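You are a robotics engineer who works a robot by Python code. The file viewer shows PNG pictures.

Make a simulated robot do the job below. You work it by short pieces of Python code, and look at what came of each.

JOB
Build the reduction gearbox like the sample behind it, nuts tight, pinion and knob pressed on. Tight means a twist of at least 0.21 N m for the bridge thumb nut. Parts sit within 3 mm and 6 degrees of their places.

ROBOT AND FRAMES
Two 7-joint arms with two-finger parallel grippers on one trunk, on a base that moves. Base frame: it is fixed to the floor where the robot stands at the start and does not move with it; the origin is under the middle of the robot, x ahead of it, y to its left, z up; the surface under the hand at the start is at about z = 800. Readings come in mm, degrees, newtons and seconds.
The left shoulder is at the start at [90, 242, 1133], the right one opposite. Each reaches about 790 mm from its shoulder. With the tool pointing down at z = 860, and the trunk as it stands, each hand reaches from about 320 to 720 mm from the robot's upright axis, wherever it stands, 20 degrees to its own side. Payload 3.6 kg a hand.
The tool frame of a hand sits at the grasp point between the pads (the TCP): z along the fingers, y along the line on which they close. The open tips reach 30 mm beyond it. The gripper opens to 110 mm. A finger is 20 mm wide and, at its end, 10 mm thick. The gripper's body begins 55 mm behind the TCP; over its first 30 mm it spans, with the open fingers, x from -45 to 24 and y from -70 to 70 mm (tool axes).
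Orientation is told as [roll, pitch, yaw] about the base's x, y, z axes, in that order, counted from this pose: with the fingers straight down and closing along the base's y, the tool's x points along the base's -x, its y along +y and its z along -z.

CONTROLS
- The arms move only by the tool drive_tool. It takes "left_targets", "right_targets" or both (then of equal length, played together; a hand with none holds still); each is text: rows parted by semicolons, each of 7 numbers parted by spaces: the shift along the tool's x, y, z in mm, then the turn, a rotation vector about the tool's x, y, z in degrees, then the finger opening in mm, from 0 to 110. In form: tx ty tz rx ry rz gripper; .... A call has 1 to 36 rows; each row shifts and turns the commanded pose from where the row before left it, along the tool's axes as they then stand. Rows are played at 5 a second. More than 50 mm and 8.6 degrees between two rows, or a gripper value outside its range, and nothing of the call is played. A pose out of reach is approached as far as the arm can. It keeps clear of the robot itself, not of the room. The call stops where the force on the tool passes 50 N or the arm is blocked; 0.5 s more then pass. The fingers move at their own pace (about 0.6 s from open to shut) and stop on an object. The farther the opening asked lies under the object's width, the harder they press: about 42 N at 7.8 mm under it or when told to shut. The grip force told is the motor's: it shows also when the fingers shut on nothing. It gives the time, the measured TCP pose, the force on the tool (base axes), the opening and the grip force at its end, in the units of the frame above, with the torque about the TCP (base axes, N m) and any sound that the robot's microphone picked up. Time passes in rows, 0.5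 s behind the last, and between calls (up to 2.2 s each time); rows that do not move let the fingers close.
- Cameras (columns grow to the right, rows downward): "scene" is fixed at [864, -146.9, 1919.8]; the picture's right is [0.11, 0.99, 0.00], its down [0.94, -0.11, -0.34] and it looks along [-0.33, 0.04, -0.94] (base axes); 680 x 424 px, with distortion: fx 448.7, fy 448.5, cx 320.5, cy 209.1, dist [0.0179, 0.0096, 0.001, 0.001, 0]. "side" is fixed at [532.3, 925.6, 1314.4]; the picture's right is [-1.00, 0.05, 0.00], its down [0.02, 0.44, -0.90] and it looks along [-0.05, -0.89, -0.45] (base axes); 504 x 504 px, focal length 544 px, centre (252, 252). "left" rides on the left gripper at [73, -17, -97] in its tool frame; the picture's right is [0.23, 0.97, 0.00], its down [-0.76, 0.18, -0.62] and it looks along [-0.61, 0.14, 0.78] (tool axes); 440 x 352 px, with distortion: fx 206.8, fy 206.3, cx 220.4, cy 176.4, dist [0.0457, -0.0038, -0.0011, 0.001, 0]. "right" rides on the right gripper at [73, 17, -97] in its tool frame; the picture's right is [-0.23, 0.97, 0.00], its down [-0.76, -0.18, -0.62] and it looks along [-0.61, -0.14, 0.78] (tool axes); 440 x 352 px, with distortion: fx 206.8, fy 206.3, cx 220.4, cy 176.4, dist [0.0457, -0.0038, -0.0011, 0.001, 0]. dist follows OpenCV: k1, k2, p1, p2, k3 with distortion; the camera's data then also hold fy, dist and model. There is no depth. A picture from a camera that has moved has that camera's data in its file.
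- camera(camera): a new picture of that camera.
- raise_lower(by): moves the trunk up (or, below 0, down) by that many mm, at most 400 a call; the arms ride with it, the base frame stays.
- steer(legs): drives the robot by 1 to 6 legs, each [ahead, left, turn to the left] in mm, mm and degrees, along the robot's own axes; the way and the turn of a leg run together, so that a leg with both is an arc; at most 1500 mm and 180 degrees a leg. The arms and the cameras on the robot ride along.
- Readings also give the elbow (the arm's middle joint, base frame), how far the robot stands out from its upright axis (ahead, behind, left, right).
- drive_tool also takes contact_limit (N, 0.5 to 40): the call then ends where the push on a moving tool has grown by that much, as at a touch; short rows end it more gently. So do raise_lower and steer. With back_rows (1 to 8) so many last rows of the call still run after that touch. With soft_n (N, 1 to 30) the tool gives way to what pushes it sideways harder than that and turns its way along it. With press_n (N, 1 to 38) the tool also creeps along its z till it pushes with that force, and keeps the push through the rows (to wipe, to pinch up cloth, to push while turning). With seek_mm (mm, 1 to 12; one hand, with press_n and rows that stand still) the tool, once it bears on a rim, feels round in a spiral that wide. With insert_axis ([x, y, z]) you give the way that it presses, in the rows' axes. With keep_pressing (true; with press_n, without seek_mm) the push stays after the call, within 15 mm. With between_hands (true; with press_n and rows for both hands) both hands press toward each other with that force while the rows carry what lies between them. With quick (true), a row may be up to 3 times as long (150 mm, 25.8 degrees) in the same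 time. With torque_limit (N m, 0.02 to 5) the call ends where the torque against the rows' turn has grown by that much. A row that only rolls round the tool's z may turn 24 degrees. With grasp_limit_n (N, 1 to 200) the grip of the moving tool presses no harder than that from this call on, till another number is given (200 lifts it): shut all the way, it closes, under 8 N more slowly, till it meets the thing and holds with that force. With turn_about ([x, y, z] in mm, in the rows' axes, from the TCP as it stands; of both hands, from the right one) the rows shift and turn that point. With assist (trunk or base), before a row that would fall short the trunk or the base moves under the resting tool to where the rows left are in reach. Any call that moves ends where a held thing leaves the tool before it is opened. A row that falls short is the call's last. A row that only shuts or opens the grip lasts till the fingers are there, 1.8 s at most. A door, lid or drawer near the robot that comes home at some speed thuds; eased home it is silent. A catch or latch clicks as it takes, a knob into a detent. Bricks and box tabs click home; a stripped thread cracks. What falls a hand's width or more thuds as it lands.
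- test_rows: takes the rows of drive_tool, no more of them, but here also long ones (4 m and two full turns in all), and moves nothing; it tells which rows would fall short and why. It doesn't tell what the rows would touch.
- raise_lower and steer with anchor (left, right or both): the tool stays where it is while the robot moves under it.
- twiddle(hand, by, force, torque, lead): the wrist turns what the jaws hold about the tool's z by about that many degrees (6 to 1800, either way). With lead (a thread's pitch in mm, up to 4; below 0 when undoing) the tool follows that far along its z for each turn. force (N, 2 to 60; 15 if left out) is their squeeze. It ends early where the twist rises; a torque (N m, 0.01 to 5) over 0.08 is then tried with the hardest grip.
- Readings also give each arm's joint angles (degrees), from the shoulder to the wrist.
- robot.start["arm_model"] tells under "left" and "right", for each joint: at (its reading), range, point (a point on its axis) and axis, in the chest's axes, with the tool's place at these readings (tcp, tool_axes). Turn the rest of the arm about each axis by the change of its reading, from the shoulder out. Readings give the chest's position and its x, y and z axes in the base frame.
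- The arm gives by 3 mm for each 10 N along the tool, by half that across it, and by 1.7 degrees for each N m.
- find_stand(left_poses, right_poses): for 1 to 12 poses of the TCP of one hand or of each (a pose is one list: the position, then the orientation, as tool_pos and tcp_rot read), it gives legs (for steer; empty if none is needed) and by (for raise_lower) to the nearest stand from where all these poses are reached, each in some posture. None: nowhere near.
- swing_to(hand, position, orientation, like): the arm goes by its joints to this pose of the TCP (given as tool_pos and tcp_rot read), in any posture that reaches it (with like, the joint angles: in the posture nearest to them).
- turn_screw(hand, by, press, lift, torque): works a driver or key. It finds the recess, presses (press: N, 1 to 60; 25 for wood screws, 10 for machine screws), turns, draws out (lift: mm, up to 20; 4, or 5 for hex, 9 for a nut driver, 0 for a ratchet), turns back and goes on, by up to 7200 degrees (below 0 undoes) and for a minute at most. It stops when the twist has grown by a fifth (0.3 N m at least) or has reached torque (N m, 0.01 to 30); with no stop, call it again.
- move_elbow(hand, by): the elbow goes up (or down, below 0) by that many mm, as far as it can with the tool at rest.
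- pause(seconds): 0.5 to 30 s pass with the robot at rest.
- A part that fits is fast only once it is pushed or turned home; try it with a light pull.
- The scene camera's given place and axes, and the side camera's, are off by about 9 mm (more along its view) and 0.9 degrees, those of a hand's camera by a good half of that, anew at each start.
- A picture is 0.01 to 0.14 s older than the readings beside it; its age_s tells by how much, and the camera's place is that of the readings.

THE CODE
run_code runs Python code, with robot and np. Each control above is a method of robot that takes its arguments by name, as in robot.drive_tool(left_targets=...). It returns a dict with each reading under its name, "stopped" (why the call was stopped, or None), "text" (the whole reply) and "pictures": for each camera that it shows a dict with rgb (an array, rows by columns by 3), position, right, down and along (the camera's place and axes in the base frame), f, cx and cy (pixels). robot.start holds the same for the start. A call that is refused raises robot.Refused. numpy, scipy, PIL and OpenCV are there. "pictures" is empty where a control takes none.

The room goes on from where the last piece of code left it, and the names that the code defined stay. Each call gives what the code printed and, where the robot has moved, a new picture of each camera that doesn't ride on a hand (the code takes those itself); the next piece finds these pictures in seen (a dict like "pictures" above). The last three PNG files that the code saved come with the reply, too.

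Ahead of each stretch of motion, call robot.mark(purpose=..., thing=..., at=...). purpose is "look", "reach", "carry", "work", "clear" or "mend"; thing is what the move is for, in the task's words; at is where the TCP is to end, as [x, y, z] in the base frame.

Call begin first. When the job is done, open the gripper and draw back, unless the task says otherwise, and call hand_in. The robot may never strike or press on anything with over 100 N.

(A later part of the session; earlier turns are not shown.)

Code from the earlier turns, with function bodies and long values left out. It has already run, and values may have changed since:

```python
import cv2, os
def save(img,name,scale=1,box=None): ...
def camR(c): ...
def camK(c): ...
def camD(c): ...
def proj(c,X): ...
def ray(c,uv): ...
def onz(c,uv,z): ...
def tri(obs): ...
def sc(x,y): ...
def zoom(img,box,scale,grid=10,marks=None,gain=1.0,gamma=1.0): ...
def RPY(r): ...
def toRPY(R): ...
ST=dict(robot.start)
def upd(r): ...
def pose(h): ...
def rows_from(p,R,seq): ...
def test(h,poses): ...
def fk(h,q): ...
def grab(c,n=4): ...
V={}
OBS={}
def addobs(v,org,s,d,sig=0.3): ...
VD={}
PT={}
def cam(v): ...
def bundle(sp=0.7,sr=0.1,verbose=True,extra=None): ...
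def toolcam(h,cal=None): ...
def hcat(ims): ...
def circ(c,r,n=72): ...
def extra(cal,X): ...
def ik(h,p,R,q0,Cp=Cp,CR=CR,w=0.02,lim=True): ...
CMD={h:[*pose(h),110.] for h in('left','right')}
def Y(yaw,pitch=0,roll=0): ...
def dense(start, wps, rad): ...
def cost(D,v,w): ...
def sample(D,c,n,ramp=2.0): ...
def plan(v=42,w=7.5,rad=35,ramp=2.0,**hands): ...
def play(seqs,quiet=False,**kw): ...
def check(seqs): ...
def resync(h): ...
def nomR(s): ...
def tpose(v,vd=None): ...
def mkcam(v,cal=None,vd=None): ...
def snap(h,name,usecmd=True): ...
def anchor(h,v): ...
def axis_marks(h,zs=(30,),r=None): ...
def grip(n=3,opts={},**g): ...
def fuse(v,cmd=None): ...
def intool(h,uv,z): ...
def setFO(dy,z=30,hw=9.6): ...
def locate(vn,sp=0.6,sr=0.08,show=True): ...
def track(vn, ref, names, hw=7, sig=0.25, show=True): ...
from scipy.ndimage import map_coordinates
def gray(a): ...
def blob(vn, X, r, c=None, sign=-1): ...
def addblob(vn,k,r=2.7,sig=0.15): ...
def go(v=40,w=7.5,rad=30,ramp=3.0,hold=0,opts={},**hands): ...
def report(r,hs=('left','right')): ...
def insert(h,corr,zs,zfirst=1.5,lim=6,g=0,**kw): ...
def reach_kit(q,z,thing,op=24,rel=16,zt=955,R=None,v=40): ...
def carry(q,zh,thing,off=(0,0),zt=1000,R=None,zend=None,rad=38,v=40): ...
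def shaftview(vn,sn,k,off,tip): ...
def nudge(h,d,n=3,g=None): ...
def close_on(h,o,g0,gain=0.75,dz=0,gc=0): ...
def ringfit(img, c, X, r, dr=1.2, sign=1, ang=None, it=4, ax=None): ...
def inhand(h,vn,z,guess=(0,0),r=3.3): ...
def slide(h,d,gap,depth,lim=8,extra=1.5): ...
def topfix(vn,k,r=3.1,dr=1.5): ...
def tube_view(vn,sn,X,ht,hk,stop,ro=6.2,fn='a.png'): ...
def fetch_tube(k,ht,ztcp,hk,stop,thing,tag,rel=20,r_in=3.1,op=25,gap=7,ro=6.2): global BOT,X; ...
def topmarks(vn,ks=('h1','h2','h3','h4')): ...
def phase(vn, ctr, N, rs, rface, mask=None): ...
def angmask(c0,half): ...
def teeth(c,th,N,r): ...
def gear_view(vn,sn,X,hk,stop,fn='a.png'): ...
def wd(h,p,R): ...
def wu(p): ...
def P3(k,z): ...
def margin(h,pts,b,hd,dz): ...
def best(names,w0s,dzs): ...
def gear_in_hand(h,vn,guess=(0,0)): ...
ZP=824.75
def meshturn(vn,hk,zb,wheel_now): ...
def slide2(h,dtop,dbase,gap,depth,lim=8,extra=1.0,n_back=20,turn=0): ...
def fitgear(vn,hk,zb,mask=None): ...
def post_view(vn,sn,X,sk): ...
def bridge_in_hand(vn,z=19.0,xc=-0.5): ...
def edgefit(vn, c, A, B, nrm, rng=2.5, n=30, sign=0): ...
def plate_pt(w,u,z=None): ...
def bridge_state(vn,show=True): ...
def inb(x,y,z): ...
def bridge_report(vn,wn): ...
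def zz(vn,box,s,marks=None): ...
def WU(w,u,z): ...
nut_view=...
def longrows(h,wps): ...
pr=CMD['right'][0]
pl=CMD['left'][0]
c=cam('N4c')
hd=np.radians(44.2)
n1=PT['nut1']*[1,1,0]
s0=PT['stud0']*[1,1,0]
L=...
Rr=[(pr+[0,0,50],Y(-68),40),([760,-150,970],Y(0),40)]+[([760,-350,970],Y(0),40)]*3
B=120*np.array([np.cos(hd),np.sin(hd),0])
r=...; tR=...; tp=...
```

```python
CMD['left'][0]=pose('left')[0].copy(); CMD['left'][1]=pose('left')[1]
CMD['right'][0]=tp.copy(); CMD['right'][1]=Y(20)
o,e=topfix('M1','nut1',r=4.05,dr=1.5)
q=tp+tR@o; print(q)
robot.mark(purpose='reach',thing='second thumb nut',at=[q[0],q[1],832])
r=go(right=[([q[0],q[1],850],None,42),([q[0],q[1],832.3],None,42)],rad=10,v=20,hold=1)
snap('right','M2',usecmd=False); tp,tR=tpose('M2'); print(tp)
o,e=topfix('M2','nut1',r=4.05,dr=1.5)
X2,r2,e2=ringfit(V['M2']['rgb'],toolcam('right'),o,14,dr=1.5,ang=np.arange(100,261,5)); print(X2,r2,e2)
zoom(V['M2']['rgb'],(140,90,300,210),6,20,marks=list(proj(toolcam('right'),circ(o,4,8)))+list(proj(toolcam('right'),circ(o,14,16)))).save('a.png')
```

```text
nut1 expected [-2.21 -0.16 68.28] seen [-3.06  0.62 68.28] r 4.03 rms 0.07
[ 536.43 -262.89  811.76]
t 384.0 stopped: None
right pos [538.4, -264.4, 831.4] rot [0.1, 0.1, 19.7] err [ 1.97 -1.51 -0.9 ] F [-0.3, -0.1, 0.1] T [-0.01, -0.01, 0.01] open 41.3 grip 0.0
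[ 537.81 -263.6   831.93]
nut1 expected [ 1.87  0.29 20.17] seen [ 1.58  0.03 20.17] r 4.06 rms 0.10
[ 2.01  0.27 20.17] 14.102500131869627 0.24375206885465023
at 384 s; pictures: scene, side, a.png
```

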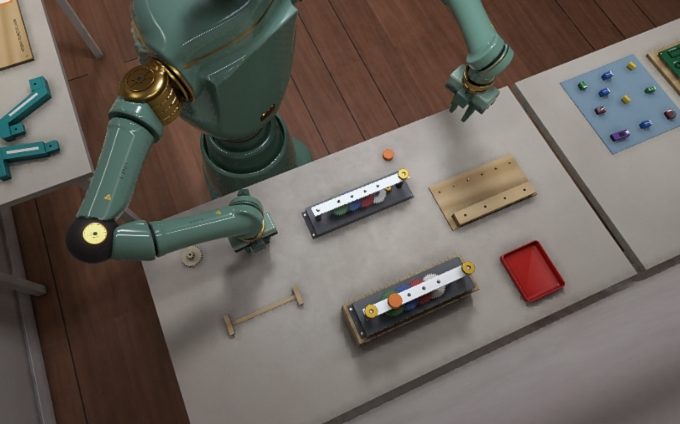

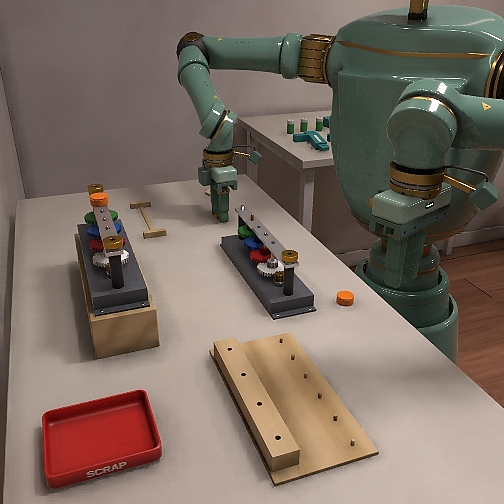

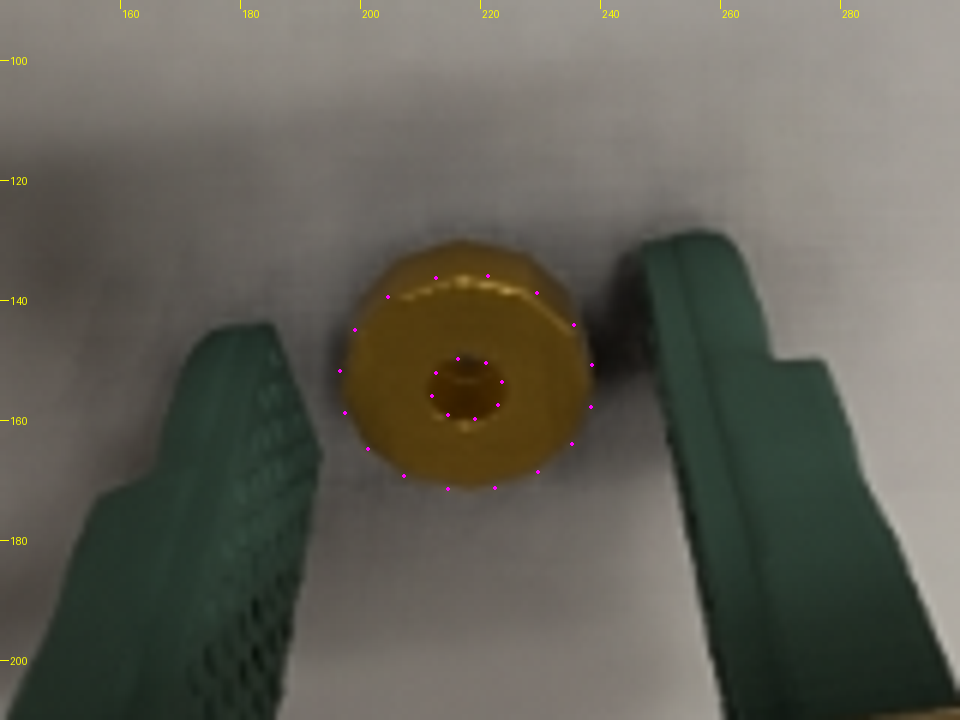

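```python
r=close_on('right',[1.7,0.05],42,gain=0.95)
snap('right','M3',usecmd=False); tp,tR=tpose('M3'); print(tp)
XM=inhand('right','M3',tp[2]-811.76,(0,0),r=4.05)
zoom(V['M3']['rgb'],(140,90,300,210),6,20,marks=list(proj(toolcam('right'),circ(XM,4,8)))+list(proj(toolcam('right'),circ(XM,14,16)))).save('a.png')
```

```text
t 385.4 stopped: None
right pos [536.2, -265.3, 832.0] rot [0.1, 0.1, 19.7] err [ 1.3 -1.9 -0.3] F [-0.5, -0.8, 1.1] T [-0.01, -0.03, 0.0] open 25.1 grip 42.0
[ 536.43 -264.54  831.54]
in hand [ 0.21  0.02 19.78] r 4.01 rms 0.07
at 385 s; pictures: scene, side, a.png
```

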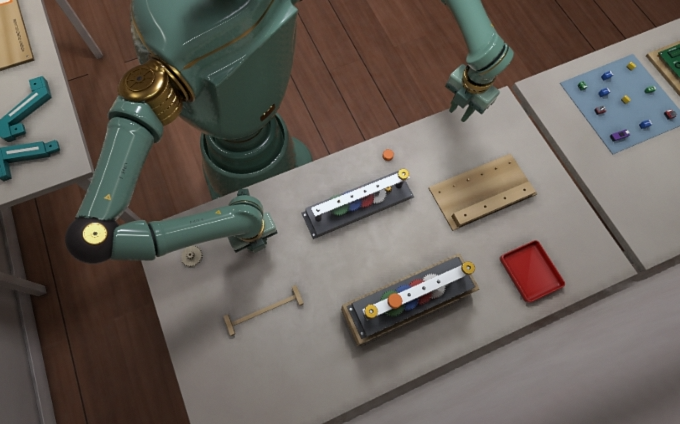

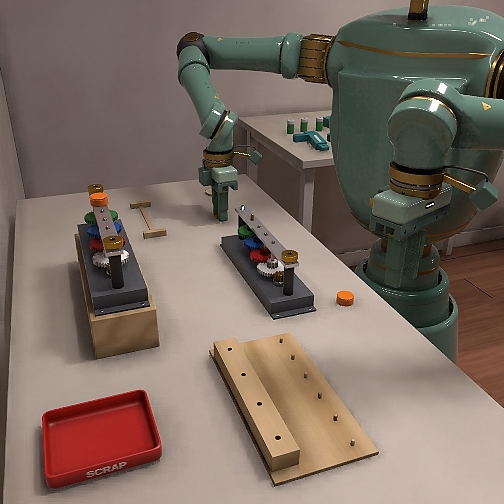

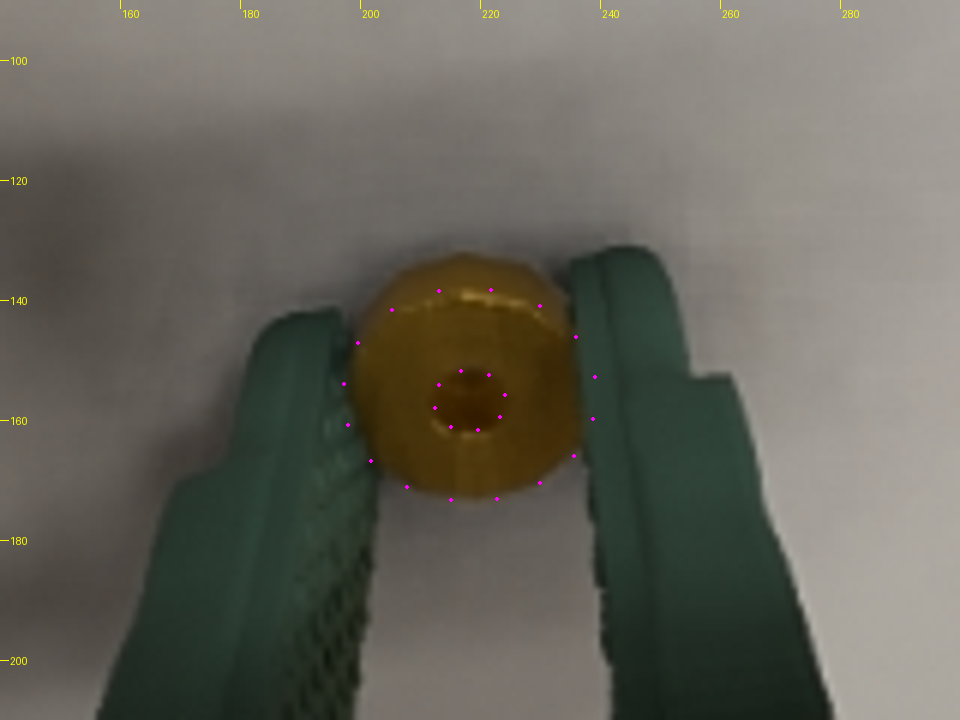

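```python
p=CMD['right'][0].copy(); off=np.array([-1.2,1.4,0.5])
t=PT['stud0']*[1,1,0]+off*[1,1,0]
robot.mark(purpose='carry',thing='second thumb nut',at=[492,-99.8,926])
r=go(right=[([p[0]-4,p[1]+15,958],Y(25),None),([t[0],t[1],958],Y(50),None),([t[0],t[1],935],None,None)],rad=32,v=38,hold=2)
snap('right','M4',usecmd=False); snap('side','M4s'); tp,tR=tpose('M4'); print(tp,toRPY(tR))
XM=inhand('right','M4',19.8,(0,0),r=4.05)
track('M4','right0',['scn0','scf0','pcn0','pcf0'])
print(tR.T@(PT['stud0']-tp))
nut_view('M4','M4s',XM,'stud0')
```

```text
t 388.3 stopped: None
right pos [492.9, -98.7, 931.9] rot [0.2, -0.2, 49.9] err [ 2.14 -0.31 -3.1 ] F [-0.9, 0.1, -0.5] T [0.02, -0.02, -0.01] open 25.1 grip 42.1
[492.39 -98.56 932.31] [ 0.18 -0.25 49.88]
in hand [ 0.03 -0.25 19.8 ] r 3.81 rms 0.21
scn0 [-0.45 -0.75] 0.94; scf0 [-0.3   0.26] 0.87; pcn0 [-1.23  2.33] 0.54; pcf0 [ 0.02 -0.68] 0.97; 
[ 1.37 -0.57 35.14]
at 388 s; pictures: scene, side, a.png
```

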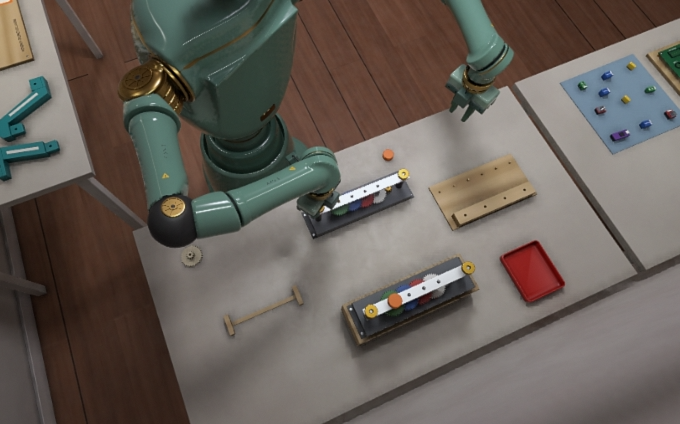

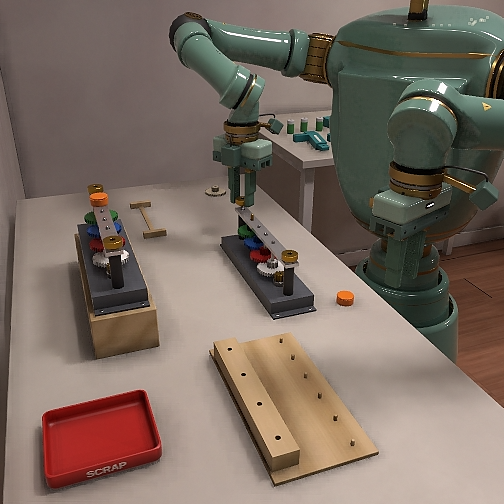

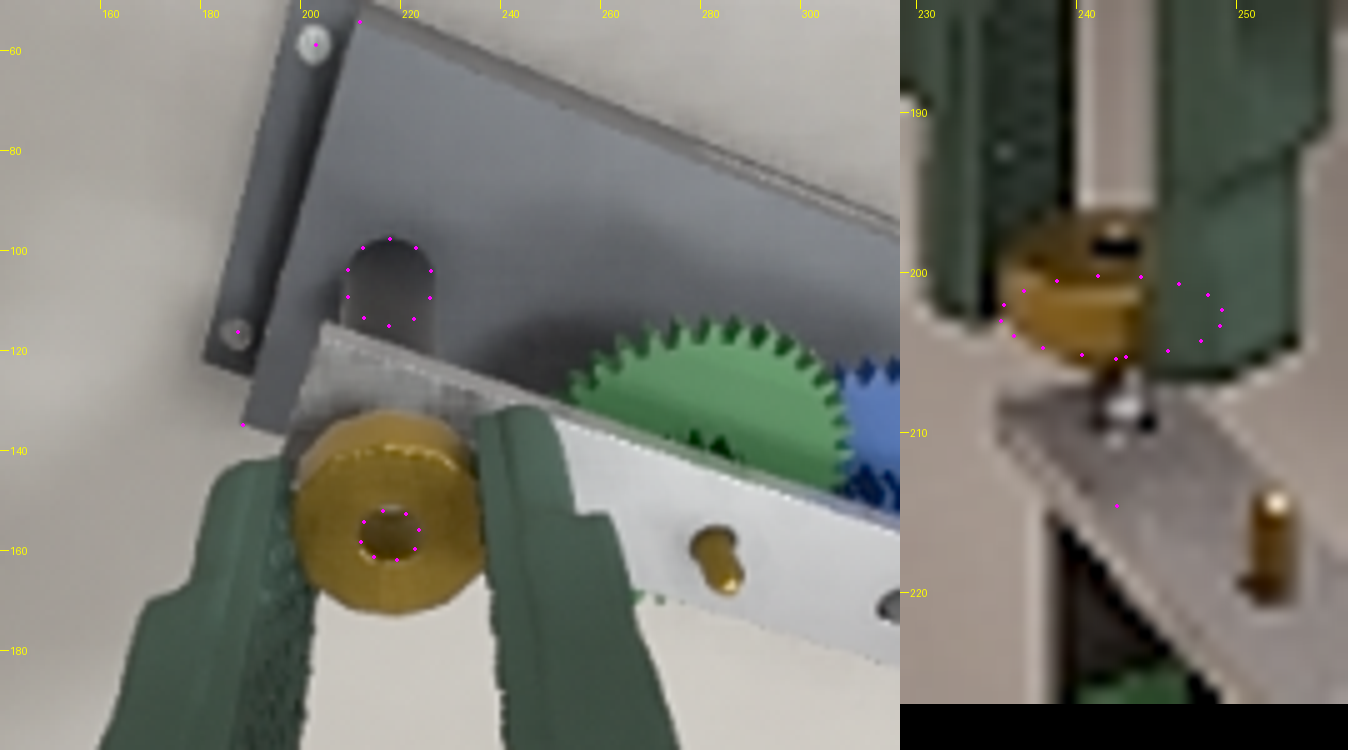

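```python
tp,tR=locate('M4')
print(tR.T@(PT['stud0']-tp))
Xb,rb,eb=ringfit(V['M4']['rgb'],cam('M4'),PT['stud0']*[1,1,0]+[0,0,ZP],8.8,ang=np.arange(150,311,8)); print('post base',Xb,rb,eb)
for z in (19.8,20.3):
    print(ringfit(V['M4']['rgb'],toolcam('right'),[0,0,z],13.7,ang=np.arange(130,231,5)), ringfit(V['M4']['rgb'],toolcam('right'),[0,0,z],4.05,ang=np.r_[np.arange(60,301,7.5)]))
zoom(V['M4']['rgb'],(190,125,300,185),10,10,marks=list(proj(toolcam('right'),circ(np.array([0.1,0,19.8]),4,8)))+list(proj(cam('M4'),circ(PT['h1']*[1,1,0]+[0,0,888.5],4,10)))+list(proj(cam('M4'),[PT['h1']*[1,1,0]+[0,0,z] for z in(895,900,905)]))).save('a.png')
```

```text
M4 vd [ 0.24  0.41  0.04  0.02  0.   -0.02] res [[0.2, 0.2], [0.1, -0.7], [-0.2, 0.3]] 
  pose [492.63 -98.15 932.36] [ 0.19 -0.26 49.85] sd [0.26 0.22 0.5 ]
[ 1.84 -0.66 35.18]
post base [492.39 -99.04 824.75] 8.885663451731078 0.06224721244528751
(array([ 0.17, -0.09, 19.8 ]), np.float64(13.418777734922962), np.float64(0.10359565639332367)) (array([ 0.1 , -0.13, 19.8 ]), np.float64(3.9024746386247067), np.float64(0.18405443499487265))
(array([-0.15, -0.18, 20.3 ]), np.float64(13.47985005231222), np.float64(0.1010924473180385)) (array([-0.2 , -0.22, 20.3 ]), np.float64(3.9215641127725682), np.float64(0.17785357549470418))
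at 388 s; pictures: a.png
```

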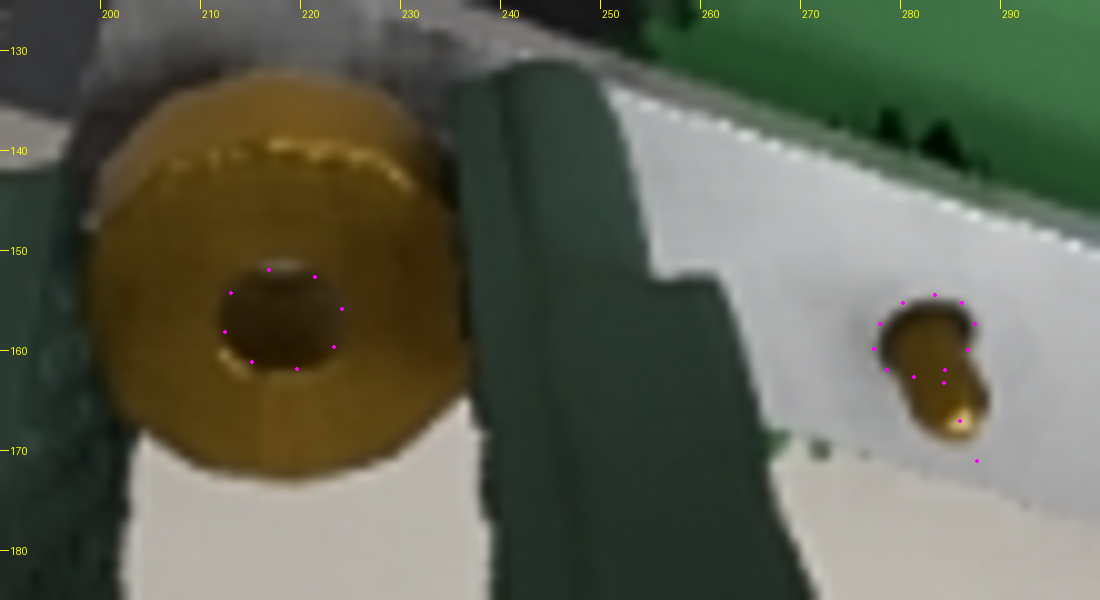

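```python
XM=np.array([0.1,-0.12,19.8])
d=tR@np.array([1.4,-0.45,0])*0.95
robot.mark(purpose='carry',thing='second thumb nut',at=[492,-99.6,925.3])
r=insert('right',d[:2],[0.4,1.2,2.4,3.6,4.8,6.0,7.2],lim=3)
snap('right','M5',usecmd=False); snap('side','M5s')
track('M5','M4',['scn0','scf0','pcf0'])
tp,tR=locate('M5')
print(tR.T@(PT['stud0']-tp))
inhand('right','M5',19.8,XM[:2],r=4)
nut_view('M5','M5s',XM,'stud0')
print(ST['right joints allow a turn about the tool\'s z of'])
```

```text
t 391.2 stopped: stopped in row 7 (right hand): the force on the tool changed by as much as was asked; the commanded pose now lies on the row's line, as far along as the tool got
right pos [492.6, -100.6, 928.9] rot [0.2, -0.3, 49.9] err [ 2.37 -0.92  1.1 ] F [-1.3, 2.3, -0.5] T [0.01, 0.03, 0.0] open 25.1 grip 42.0
  > stopped in row 7 (right hand): the force on the tool changed by as much as was asked; the commanded pose now lies on the row's line, as far along as the tool got
scn0 [-0.36 -0.28] 0.98; scf0 [-0.31  0.73] 0.98; pcf0 [-0.05 -1.11] 0.81; 
M5 vd [-0.08  0.23 -0.49  0.01  0.01 -0.01] res [[0.0, 0.3], [0.0, -0.6]] 
  pose [492.18 -99.93 927.79] [ 0.23 -0.31 49.8 ] sd [0.27 0.23 0.55]
[ 0.2   0.14 30.62]
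in hand [ 0.15 -0.04 19.8 ] r 3.97 rms 0.14
[340.0, -30.0]
at 391 s; pictures: scene, side, a.png
```

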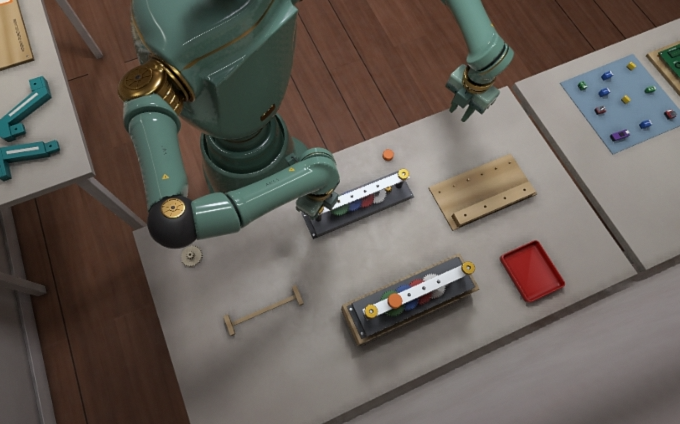

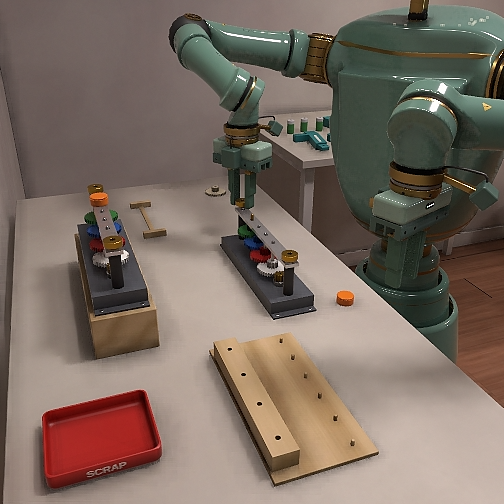

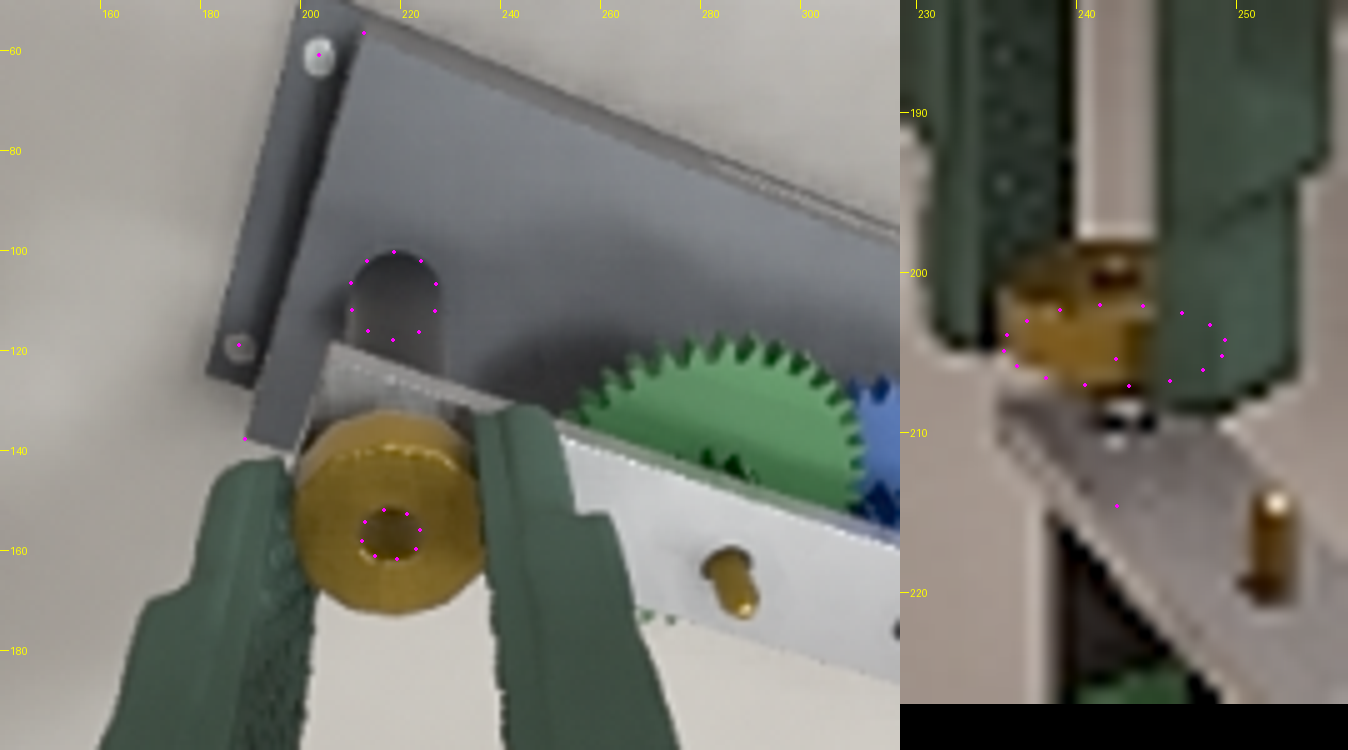

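```python
robot.mark(purpose='work',thing='second thumb nut',at=[492,-99.6,924])
rows=';'.join('0 0 0 0 0 %g 0'%a for a in [0,4,10,16,20,22,22,22,22,22,22,22,22,22,22,20,16,10,0,0])
r=upd(robot.drive_tool(right_targets=rows,press_n=3,torque_limit=0.15))
show=lambda r:print('\n'.join(l for l in r['text'].split('\n') if not l.startswith(('left','chest','trunk','stands','robot'))))
show(r)
snap('right','M6',usecmd=False); snap('side','M6s')
tp,tR=tpose('M6'); print(tp,toRPY(tR))
inhand('right','M6',19.8,XM[:2],r=4)
nut_view('M6','M6s',XM,'stud0')
```

```text
t: 395.5
right_tool_pos: [491.7, -99.5, 926.5]
right_tcp_rot: [-0.2, -0.4, 94.0]
right_wrist_force: [-0.7, 7.1, 0.5]
right_mean force: [-0.77, 5.33, 2.07]
right_torque: [0.05, 0.05, 0.03]
right_opening: 25.0
right_grasp_force: 42.0
right_joint angles: [81.2, 36.6, -69.9, 113.1, -148.6, 129.1, 155.6]
right_elbow: [589.9, -367.2, 1056.1]
right joints allow a turn about the tool's z of: [20.0, -350.0]
[491.58 -99.31 925.75] [-0.24 -0.48 94.04]
in hand [ 0.13  0.1  19.8 ] r 4.15 rms 0.24
at 396 s; pictures: scene, side, a.png
```

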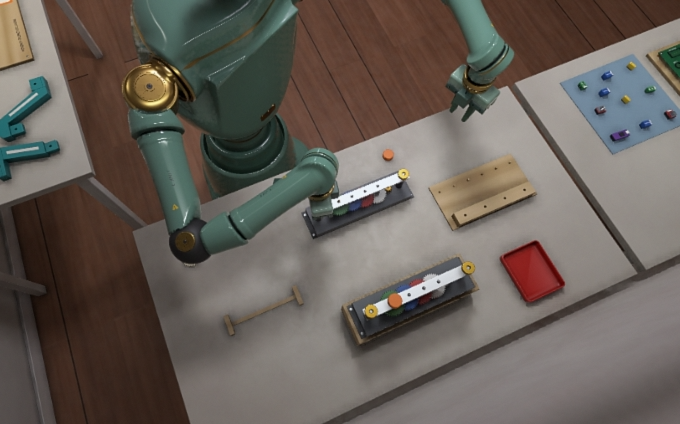

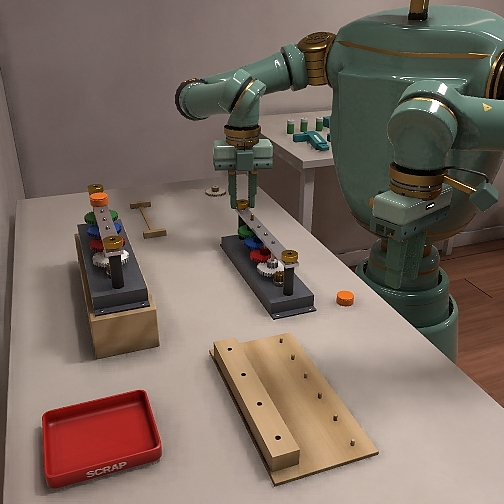

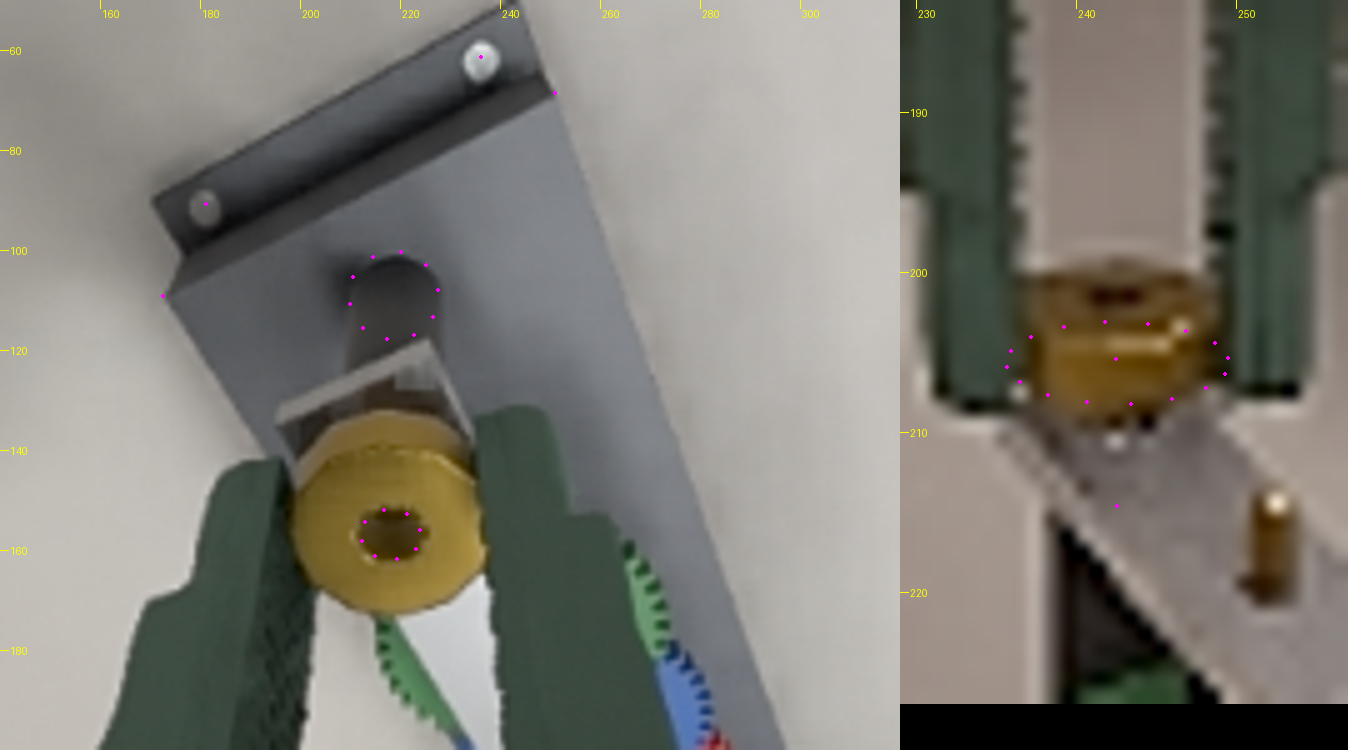

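```python
robot.mark(purpose='work',thing='second thumb nut',at=[492,-99.6,922.5])
r=upd(robot.twiddle(hand='right',by=1800,force=15,torque=0.3,lead=1.25))
show(r); print(r['stopped'])
snap('right','M7',usecmd=False); snap('side','M7s')
tp,tR=tpose('M7'); print(tp,toRPY(tR))
nut_view('M7','M7s',XM,'stud0')
```

```text
t: 460.8
right_tool_pos: [490.9, -99.0, 922.4]
right_tcp_rot: [-0.5, 0.5, 92.9]
right_wrist_force: [1.2, 1.0, 0.5]
right_mean force: [-0.04, 0.21, -0.22]
right_torque: [0.02, 0.0, 0.01]
right_opening: 39.3
right_grasp_force: 0.1
right_joint angles: [83.7, 36.6, -73.5, 112.4, -145.8, 126.4, 159.1]
right_elbow: [592.7, -363.7, 1062.1]
fingers rolled: 1080.0
strokes: 7
None
[491.19 -99.18 922.02] [-0.51  0.45 92.91]
at 461 s; pictures: scene, side, a.png
```

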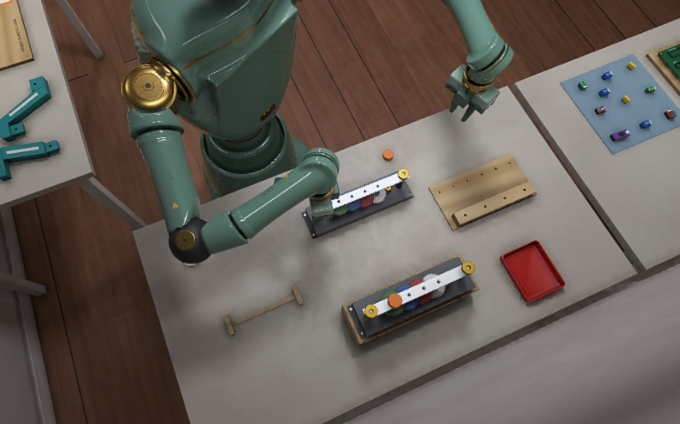

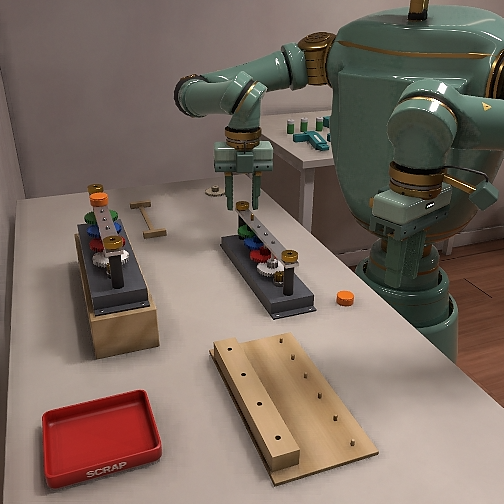

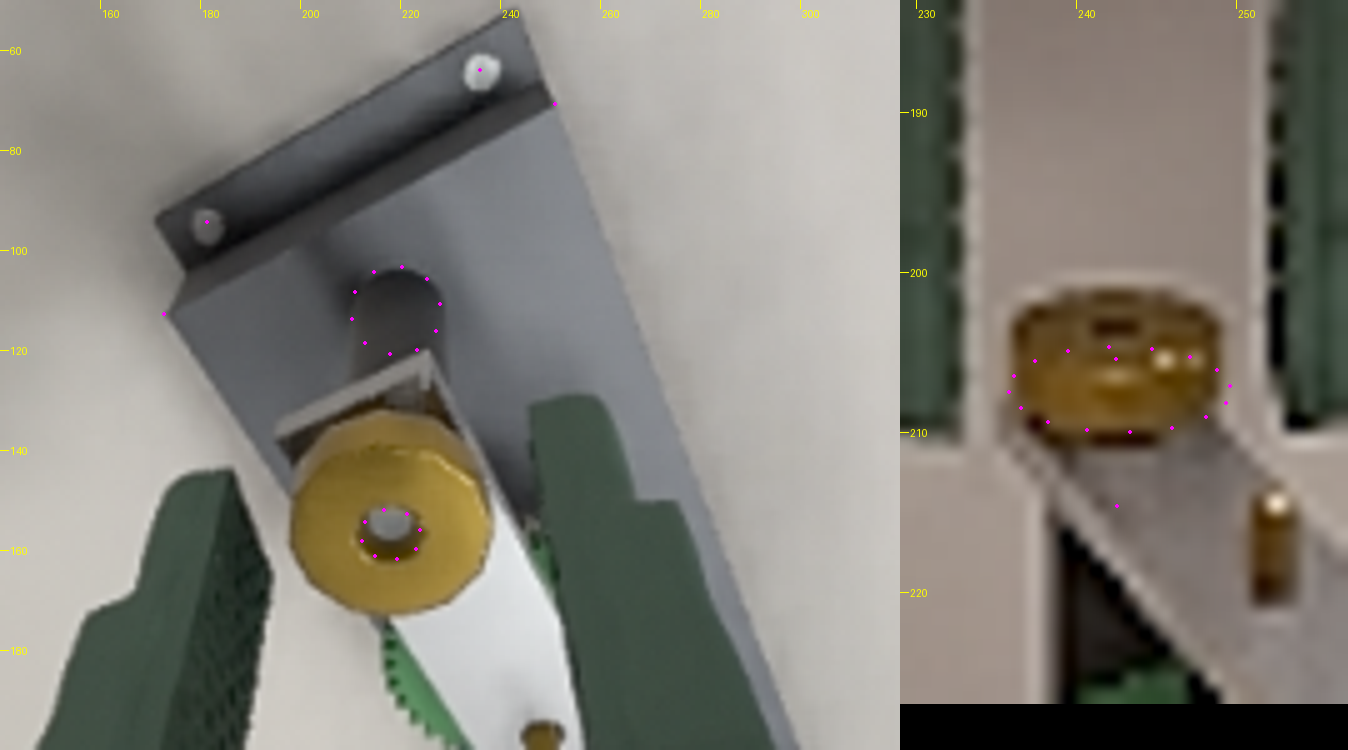

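```python
robot.mark(purpose='work',thing='second thumb nut',at=[491.5,-99.3,921.5])
r=upd(robot.twiddle(hand='right',by=900,force=15,torque=0.3,lead=1.25))
show(r); print(r['stopped'])
snap('right','M8',usecmd=False); snap('side','M8s'); snap('left','M8l',usecmd=False)
tp,tR=tpose('M8'); print(tp,toRPY(tR))
nut_view('M8','M8s',XM,'stud0')
zoom(V['M8l']['rgb'],(0,0,440,352),2.5,20,marks=list(proj(cam('M8l'),circ(PT['knob'],14,12)))).save('b.png')
```

```text
t: 525.6
right_tool_pos: [490.8, -98.7, 925.4]
right_tcp_rot: [-0.3, 0.2, 93.8]
right_wrist_force: [-0.3, -0.1, 0.4]
right_mean force: [-0.22, 0.33, 0.51]
right_torque: [0.02, 0.01, 0.0]
right_opening: 40.1
right_grasp_force: 0.0
right_joint angles: [84.4, 37.0, -74.0, 112.7, -144.6, 125.3, 159.0]
right_elbow: [591.8, -367.1, 1066.8]
fingers rolled: 900.0
strokes: 6
None
[490.71 -99.18 925.09] [-0.35  0.11 93.76]
at 526 s; pictures: scene, side, a.png, b.png
```

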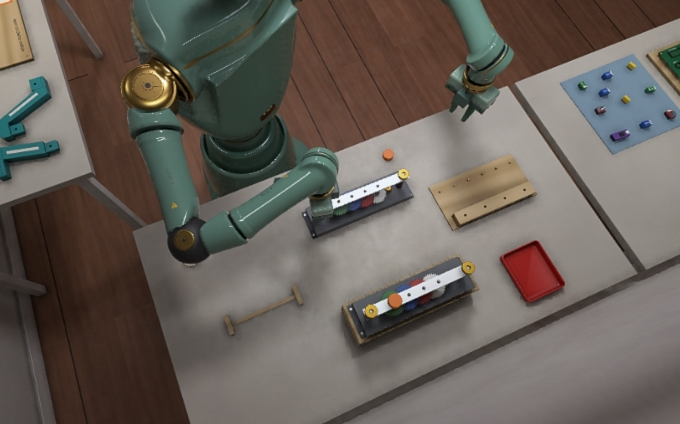

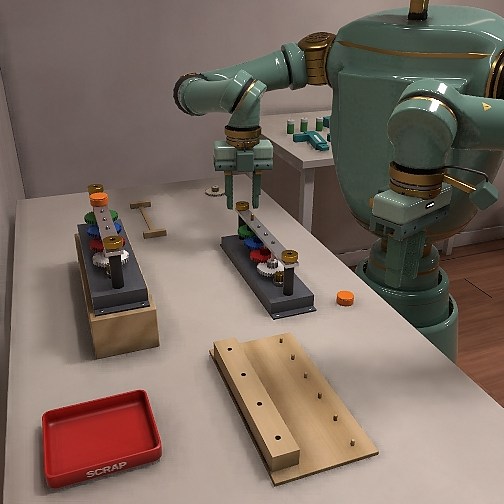

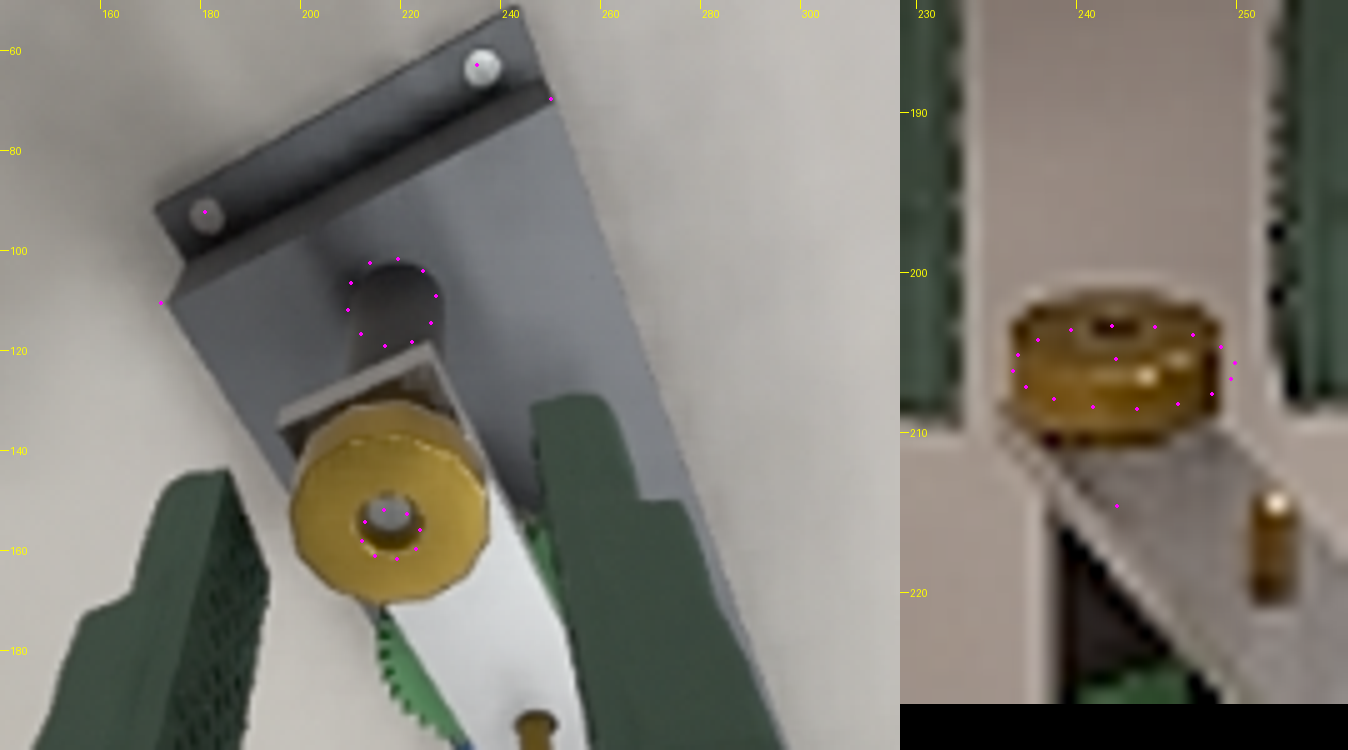

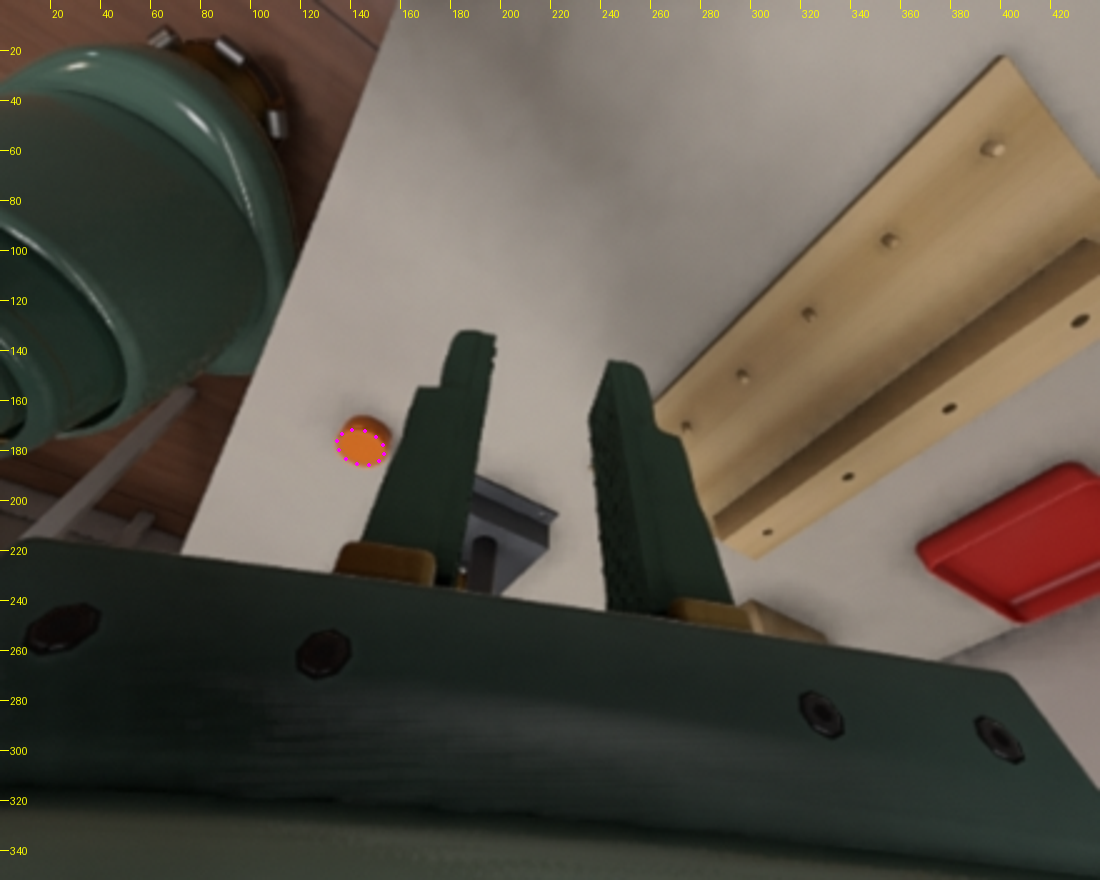

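```python
track('M6','M4',['scn0','scf0']); locate('M6')
for v in ('M7','M8'):
    track(v,'M6',['scn0','scf0','pcn0','pcf0']); locate(v)
def nut_z(v,key):
    out=[]
    for z in np.arange(897,909,2.0):
        X,rr,e=ringfit(V[v]['rgb'],cam(v),[*PT[key][:2],z],13.6,dr=2.0,ang=np.arange(-60,61,5)+toRPY(tpose(v)[1])[2])
        d=np.radians(toRPY(tpose(v)[1])[2]); out.append((z,((X-PT[key])[:2]@[np.cos(d),np.sin(d)])+rr))
    return np.round(out,2).T
for v in ('M6','M7','M8'): print(v,nut_z(v,'stud0'))
for v in ('N6','N7','N8'): print(v,nut_z(v,'stud1'))
ims=[zoom(V[v]['rgb'],(230,195,258,222),16,gamma=0.8) for v in('M6s','M7s','M8s')]
hcat(ims).save('a.png')
ims=[zoom(V[v]['rgb'],(190,115,245,180),8,gamma=0.8,marks=list(proj(cam(v),circ(PT['stud0']*[1,1,0]+[0,0,900.7],13.6,24)))+list(proj(cam(v),circ(PT['stud0'],3,8)))) for v in('M7','M8')]+[zoom(V['N8']['rgb'],(190,115,245,180),8,gamma=0.8,marks=list(proj(cam('N8'),circ(PT['stud1']*[1,1,0]+[0,0,900.7],13.6,24)))+list(proj(cam('N8'),circ(PT['stud1'],3,8))))]
hcat(ims).save('b.png')
print(r['text'])
```

```text
scn0 [0.32 0.21] 0.97; scf0 [-0.16  0.48] 0.91; 
M6 vd [ 0.07 -0.17 -0.41 -0.    0.   -0.  ] res [[-0.2, 0.1], [0.2, -0.2]] 
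  pose [491.65 -99.48 925.33] [-0.23 -0.47 94.04] sd [0.24 0.23 0.54]
scn0 [ 0.52 -0.08] 0.98; scf0 [-0.07  0.4 ] 0.97; pcn0 [0.28 0.12] 1.0; pcf0 [0.34 0.16] 1.0; 
M7 vd [ 0.25 -0.07 -0.3  -0.   -0.   -0.01] res [[-0.2, 0.2], [0.3, -0.3], [0.1, -0.0], [-0.1, 0.0]] 
  pose [491.44 -99.26 921.72] [-0.51  0.45 92.89] sd [0.19 0.2  0.44]
scn0 [1.24 0.07] 0.99; scf0 [0.56 0.43] 0.98; pcn0 [1.08 0.3 ] 1.0; pcf0 [0.81 0.35] 1.0; 
M8 vd [ 0.77 -0.23 -0.5  -0.   -0.02 -0.  ] res [[-0.3, 0.2], [0.2, -0.2], [-0.0, -0.0], [-0.0, -0.0]] 
  pose [491.48 -99.4  924.59] [-0.37  0.12 93.76] sd [0.19 0.2  0.44]
M6 [[897.   899.   901.   903.   905.   907.  ]
 [ 13.55  14.02  12.58  16.06  14.52  12.95]]
M7 [[897.   899.   901.   903.   905.   907.  ]
 [ 12.66  16.1   14.58  13.07  11.56  13.6 ]]
M8 [[897.   899.   901.   903.   905.   907.  ]
 [  8.08  16.14  14.65  13.16  11.69  13.6 ]]
N6 [[897.   899.   901.   903.   905.   907.  ]
 [ 13.6   13.74  13.6   15.49  13.96  12.43]]
N7 [[897.   899.   901.   903.   905.   907.  ]
 [ 12.03  13.6   15.53  14.02  12.55  11.04]]
N8 [[897.   899.   901.   903.   905.   907.  ]
 [  8.66  15.49  13.95  12.41  13.6   13.6 ]]
t: 525.6
left_tool_pos: [291.5, 283.9, 969.0]
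left_tcp_rot: [0.3, -0.2, -51.7]
left_wrist_force: [-0.3, 0.3, -0.2]
left_mean force: [0.07, -0.02, 0.19]
left_torque: [0.04, 0.02, 0.01]
left_opening: 28.1
left_grasp_force: 0.0
left_joint angles: [99.5, 42.5, -83.4, 82.1, 127.0, -116.5, -17.3]
left_elbow: [7.2, 234.0, 1134.2]
right_tool_pos: [490.8, -98.7, 925.4]
right_tcp_rot: [-0.3, 0.2, 93.8]
right_wrist_force: [-0.3, -0.1, 0.4]
right_mean force: [-0.22, 0.33, 0.51]
right_torque: [0.02, 0.01, 0.0]
right_opening: 40.1
right_grasp_force: 0.0
right_joint angles: [84.4, 37.0, -74.0, 112.7, -144.6, 125.3, 159.0]
right_elbow: [591.8, -367.1, 1066.8]
trunk travel left (down, up): [-254.0, 509.0]
robot x, y, heading: [61.8, -313.6, 44.0]
stands out: [638.0, 310.0, 501.0, 475.0]
chest position: [111.0, -265.6, 1139.8]
chest axes: [[0.7068, 0.6807, -0.1927], [-0.6937, 0.7203, -0.0001], [0.1387, 0.1337, 0.9813]]
fingers rolled: 900.0
strokes: 6
at 526 s; pictures: a.png, b.png
```

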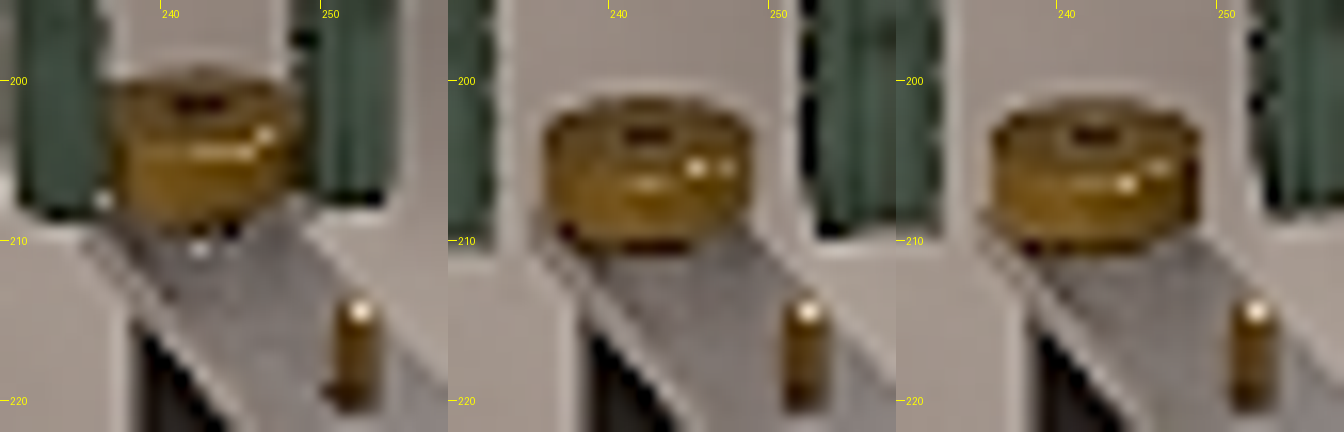

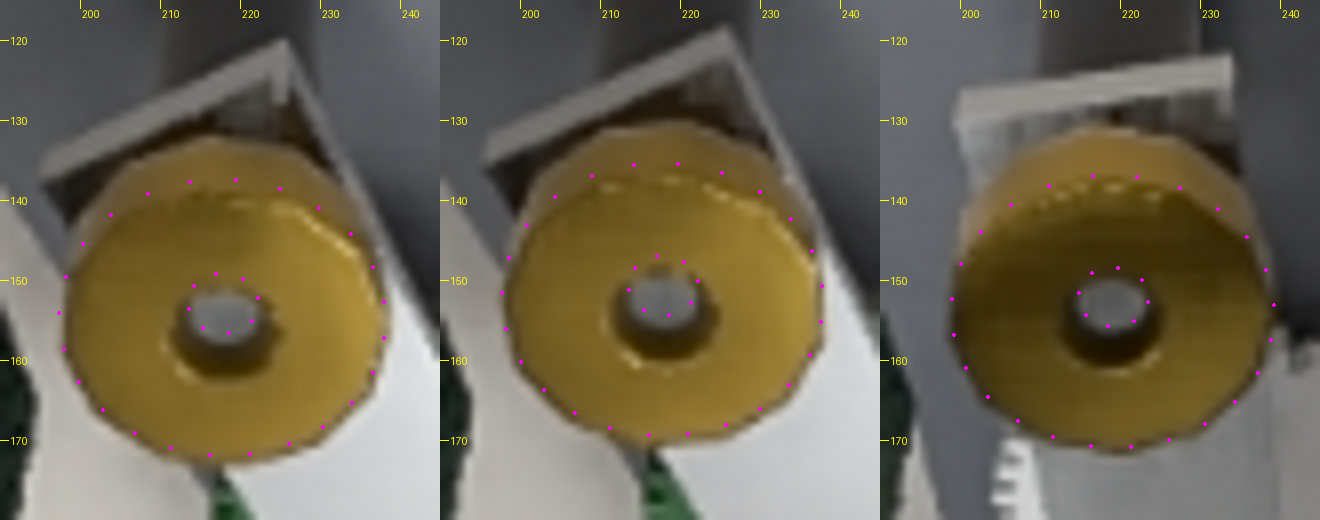

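```python
def outline(v,h,X,r0=13.6,angs=np.arange(95,266,2.0),dr=1.6):
    I=cv2.GaussianBlur(np.float32(V[v]['rgb']),(0,0),0.5); c=toolcam(h)
    a=np.radians(angs); D=np.c_[np.cos(a),np.sin(a),0*a]; s=np.linspace(r0-dr,r0+dr,65)
    q=proj(c,(np.array(X)+D[:,None,:]*s[None,:,None]).reshape(-1,3))
    p=np.stack([map_coordinates(I[...,k],[q[:,1]-.5,q[:,0]-.5],order=3,prefilter=False) for k in range(3)],-1).reshape(len(a),len(s),3)
    g=np.linalg.norm(np.gradient(p,axis=1),axis=2); return a,s[g.argmax(1)]
tp,tR=tpose('M8'); zt=tp[2]-902.0
Xc,rr,e=ringfit(V['M8']['rgb'],toolcam('right'),[0,0,zt],4.05); print(Xc,rr,e, tR.T@(PT['stud0']-tp))
a,rr=outline('M8','right',Xc)
for n in (12,14,16):
    A=np.c_[np.ones_like(a),np.cos(a),np.sin(a),np.cos(n*a),np.sin(n*a)]
    x=np.linalg.lstsq(A,rr,rcond=None)[0]
    print(n,x,'amp',np.hypot(x[3],x[4]),'vertex at',np.degrees(np.arctan2(x[4],x[3]))/n,'rms',np.std(A@x-rr))
print(np.round(rr,1))
```

```text
[ 0.59 -0.06 22.59] 4.440366098029678 0.14330196842862772 [ 0.36 -0.28 27.43]
12 [13.6  -0.72 -0.22  0.01 -0.09] amp 0.09378217075763541 vertex at -7.196711045471548 rms 0.24021996899462242
14 [13.61 -0.71 -0.23 -0.05  0.01] amp 0.04976834071373268 vertex at 12.426436102098675 rms 0.24699847666849287
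16 [13.58 -0.74 -0.23 -0.08  0.06] amp 0.10351683502802476 vertex at 8.98038086346585 rms 0.23858412771182244
[13.5 13.4 13.4 13.4 13.4 13.5 13.6 13.6 13.7 13.8 13.9 14.  13.9 13.8 13.8 13.7 13.6 13.7 13.8 13.8 13.9 14.  14.1 14.2 14.2 14.2 14.2 14.2 14.  14.  14.
 14.  14.1 14.1 14.2 14.2 14.2 14.4 14.4 14.4 14.2 14.2 14.2 14.2 14.2 14.2 14.2 14.2 14.2 14.2 15.2 15.2 14.  14.1 13.9 13.6 15.2 15.2 14.9 14.6 14.3 14.1
 14.1 14.2 14.3 14.3 14.3 14.3 14.3 14.2 14.2 14.1 14.  14.  14.  14.  13.9 13.9 14.  14.  14.  14.1 14.1 14.1 14.  13.8]
at 526 s; pictures: none, as the robot has not moved
```

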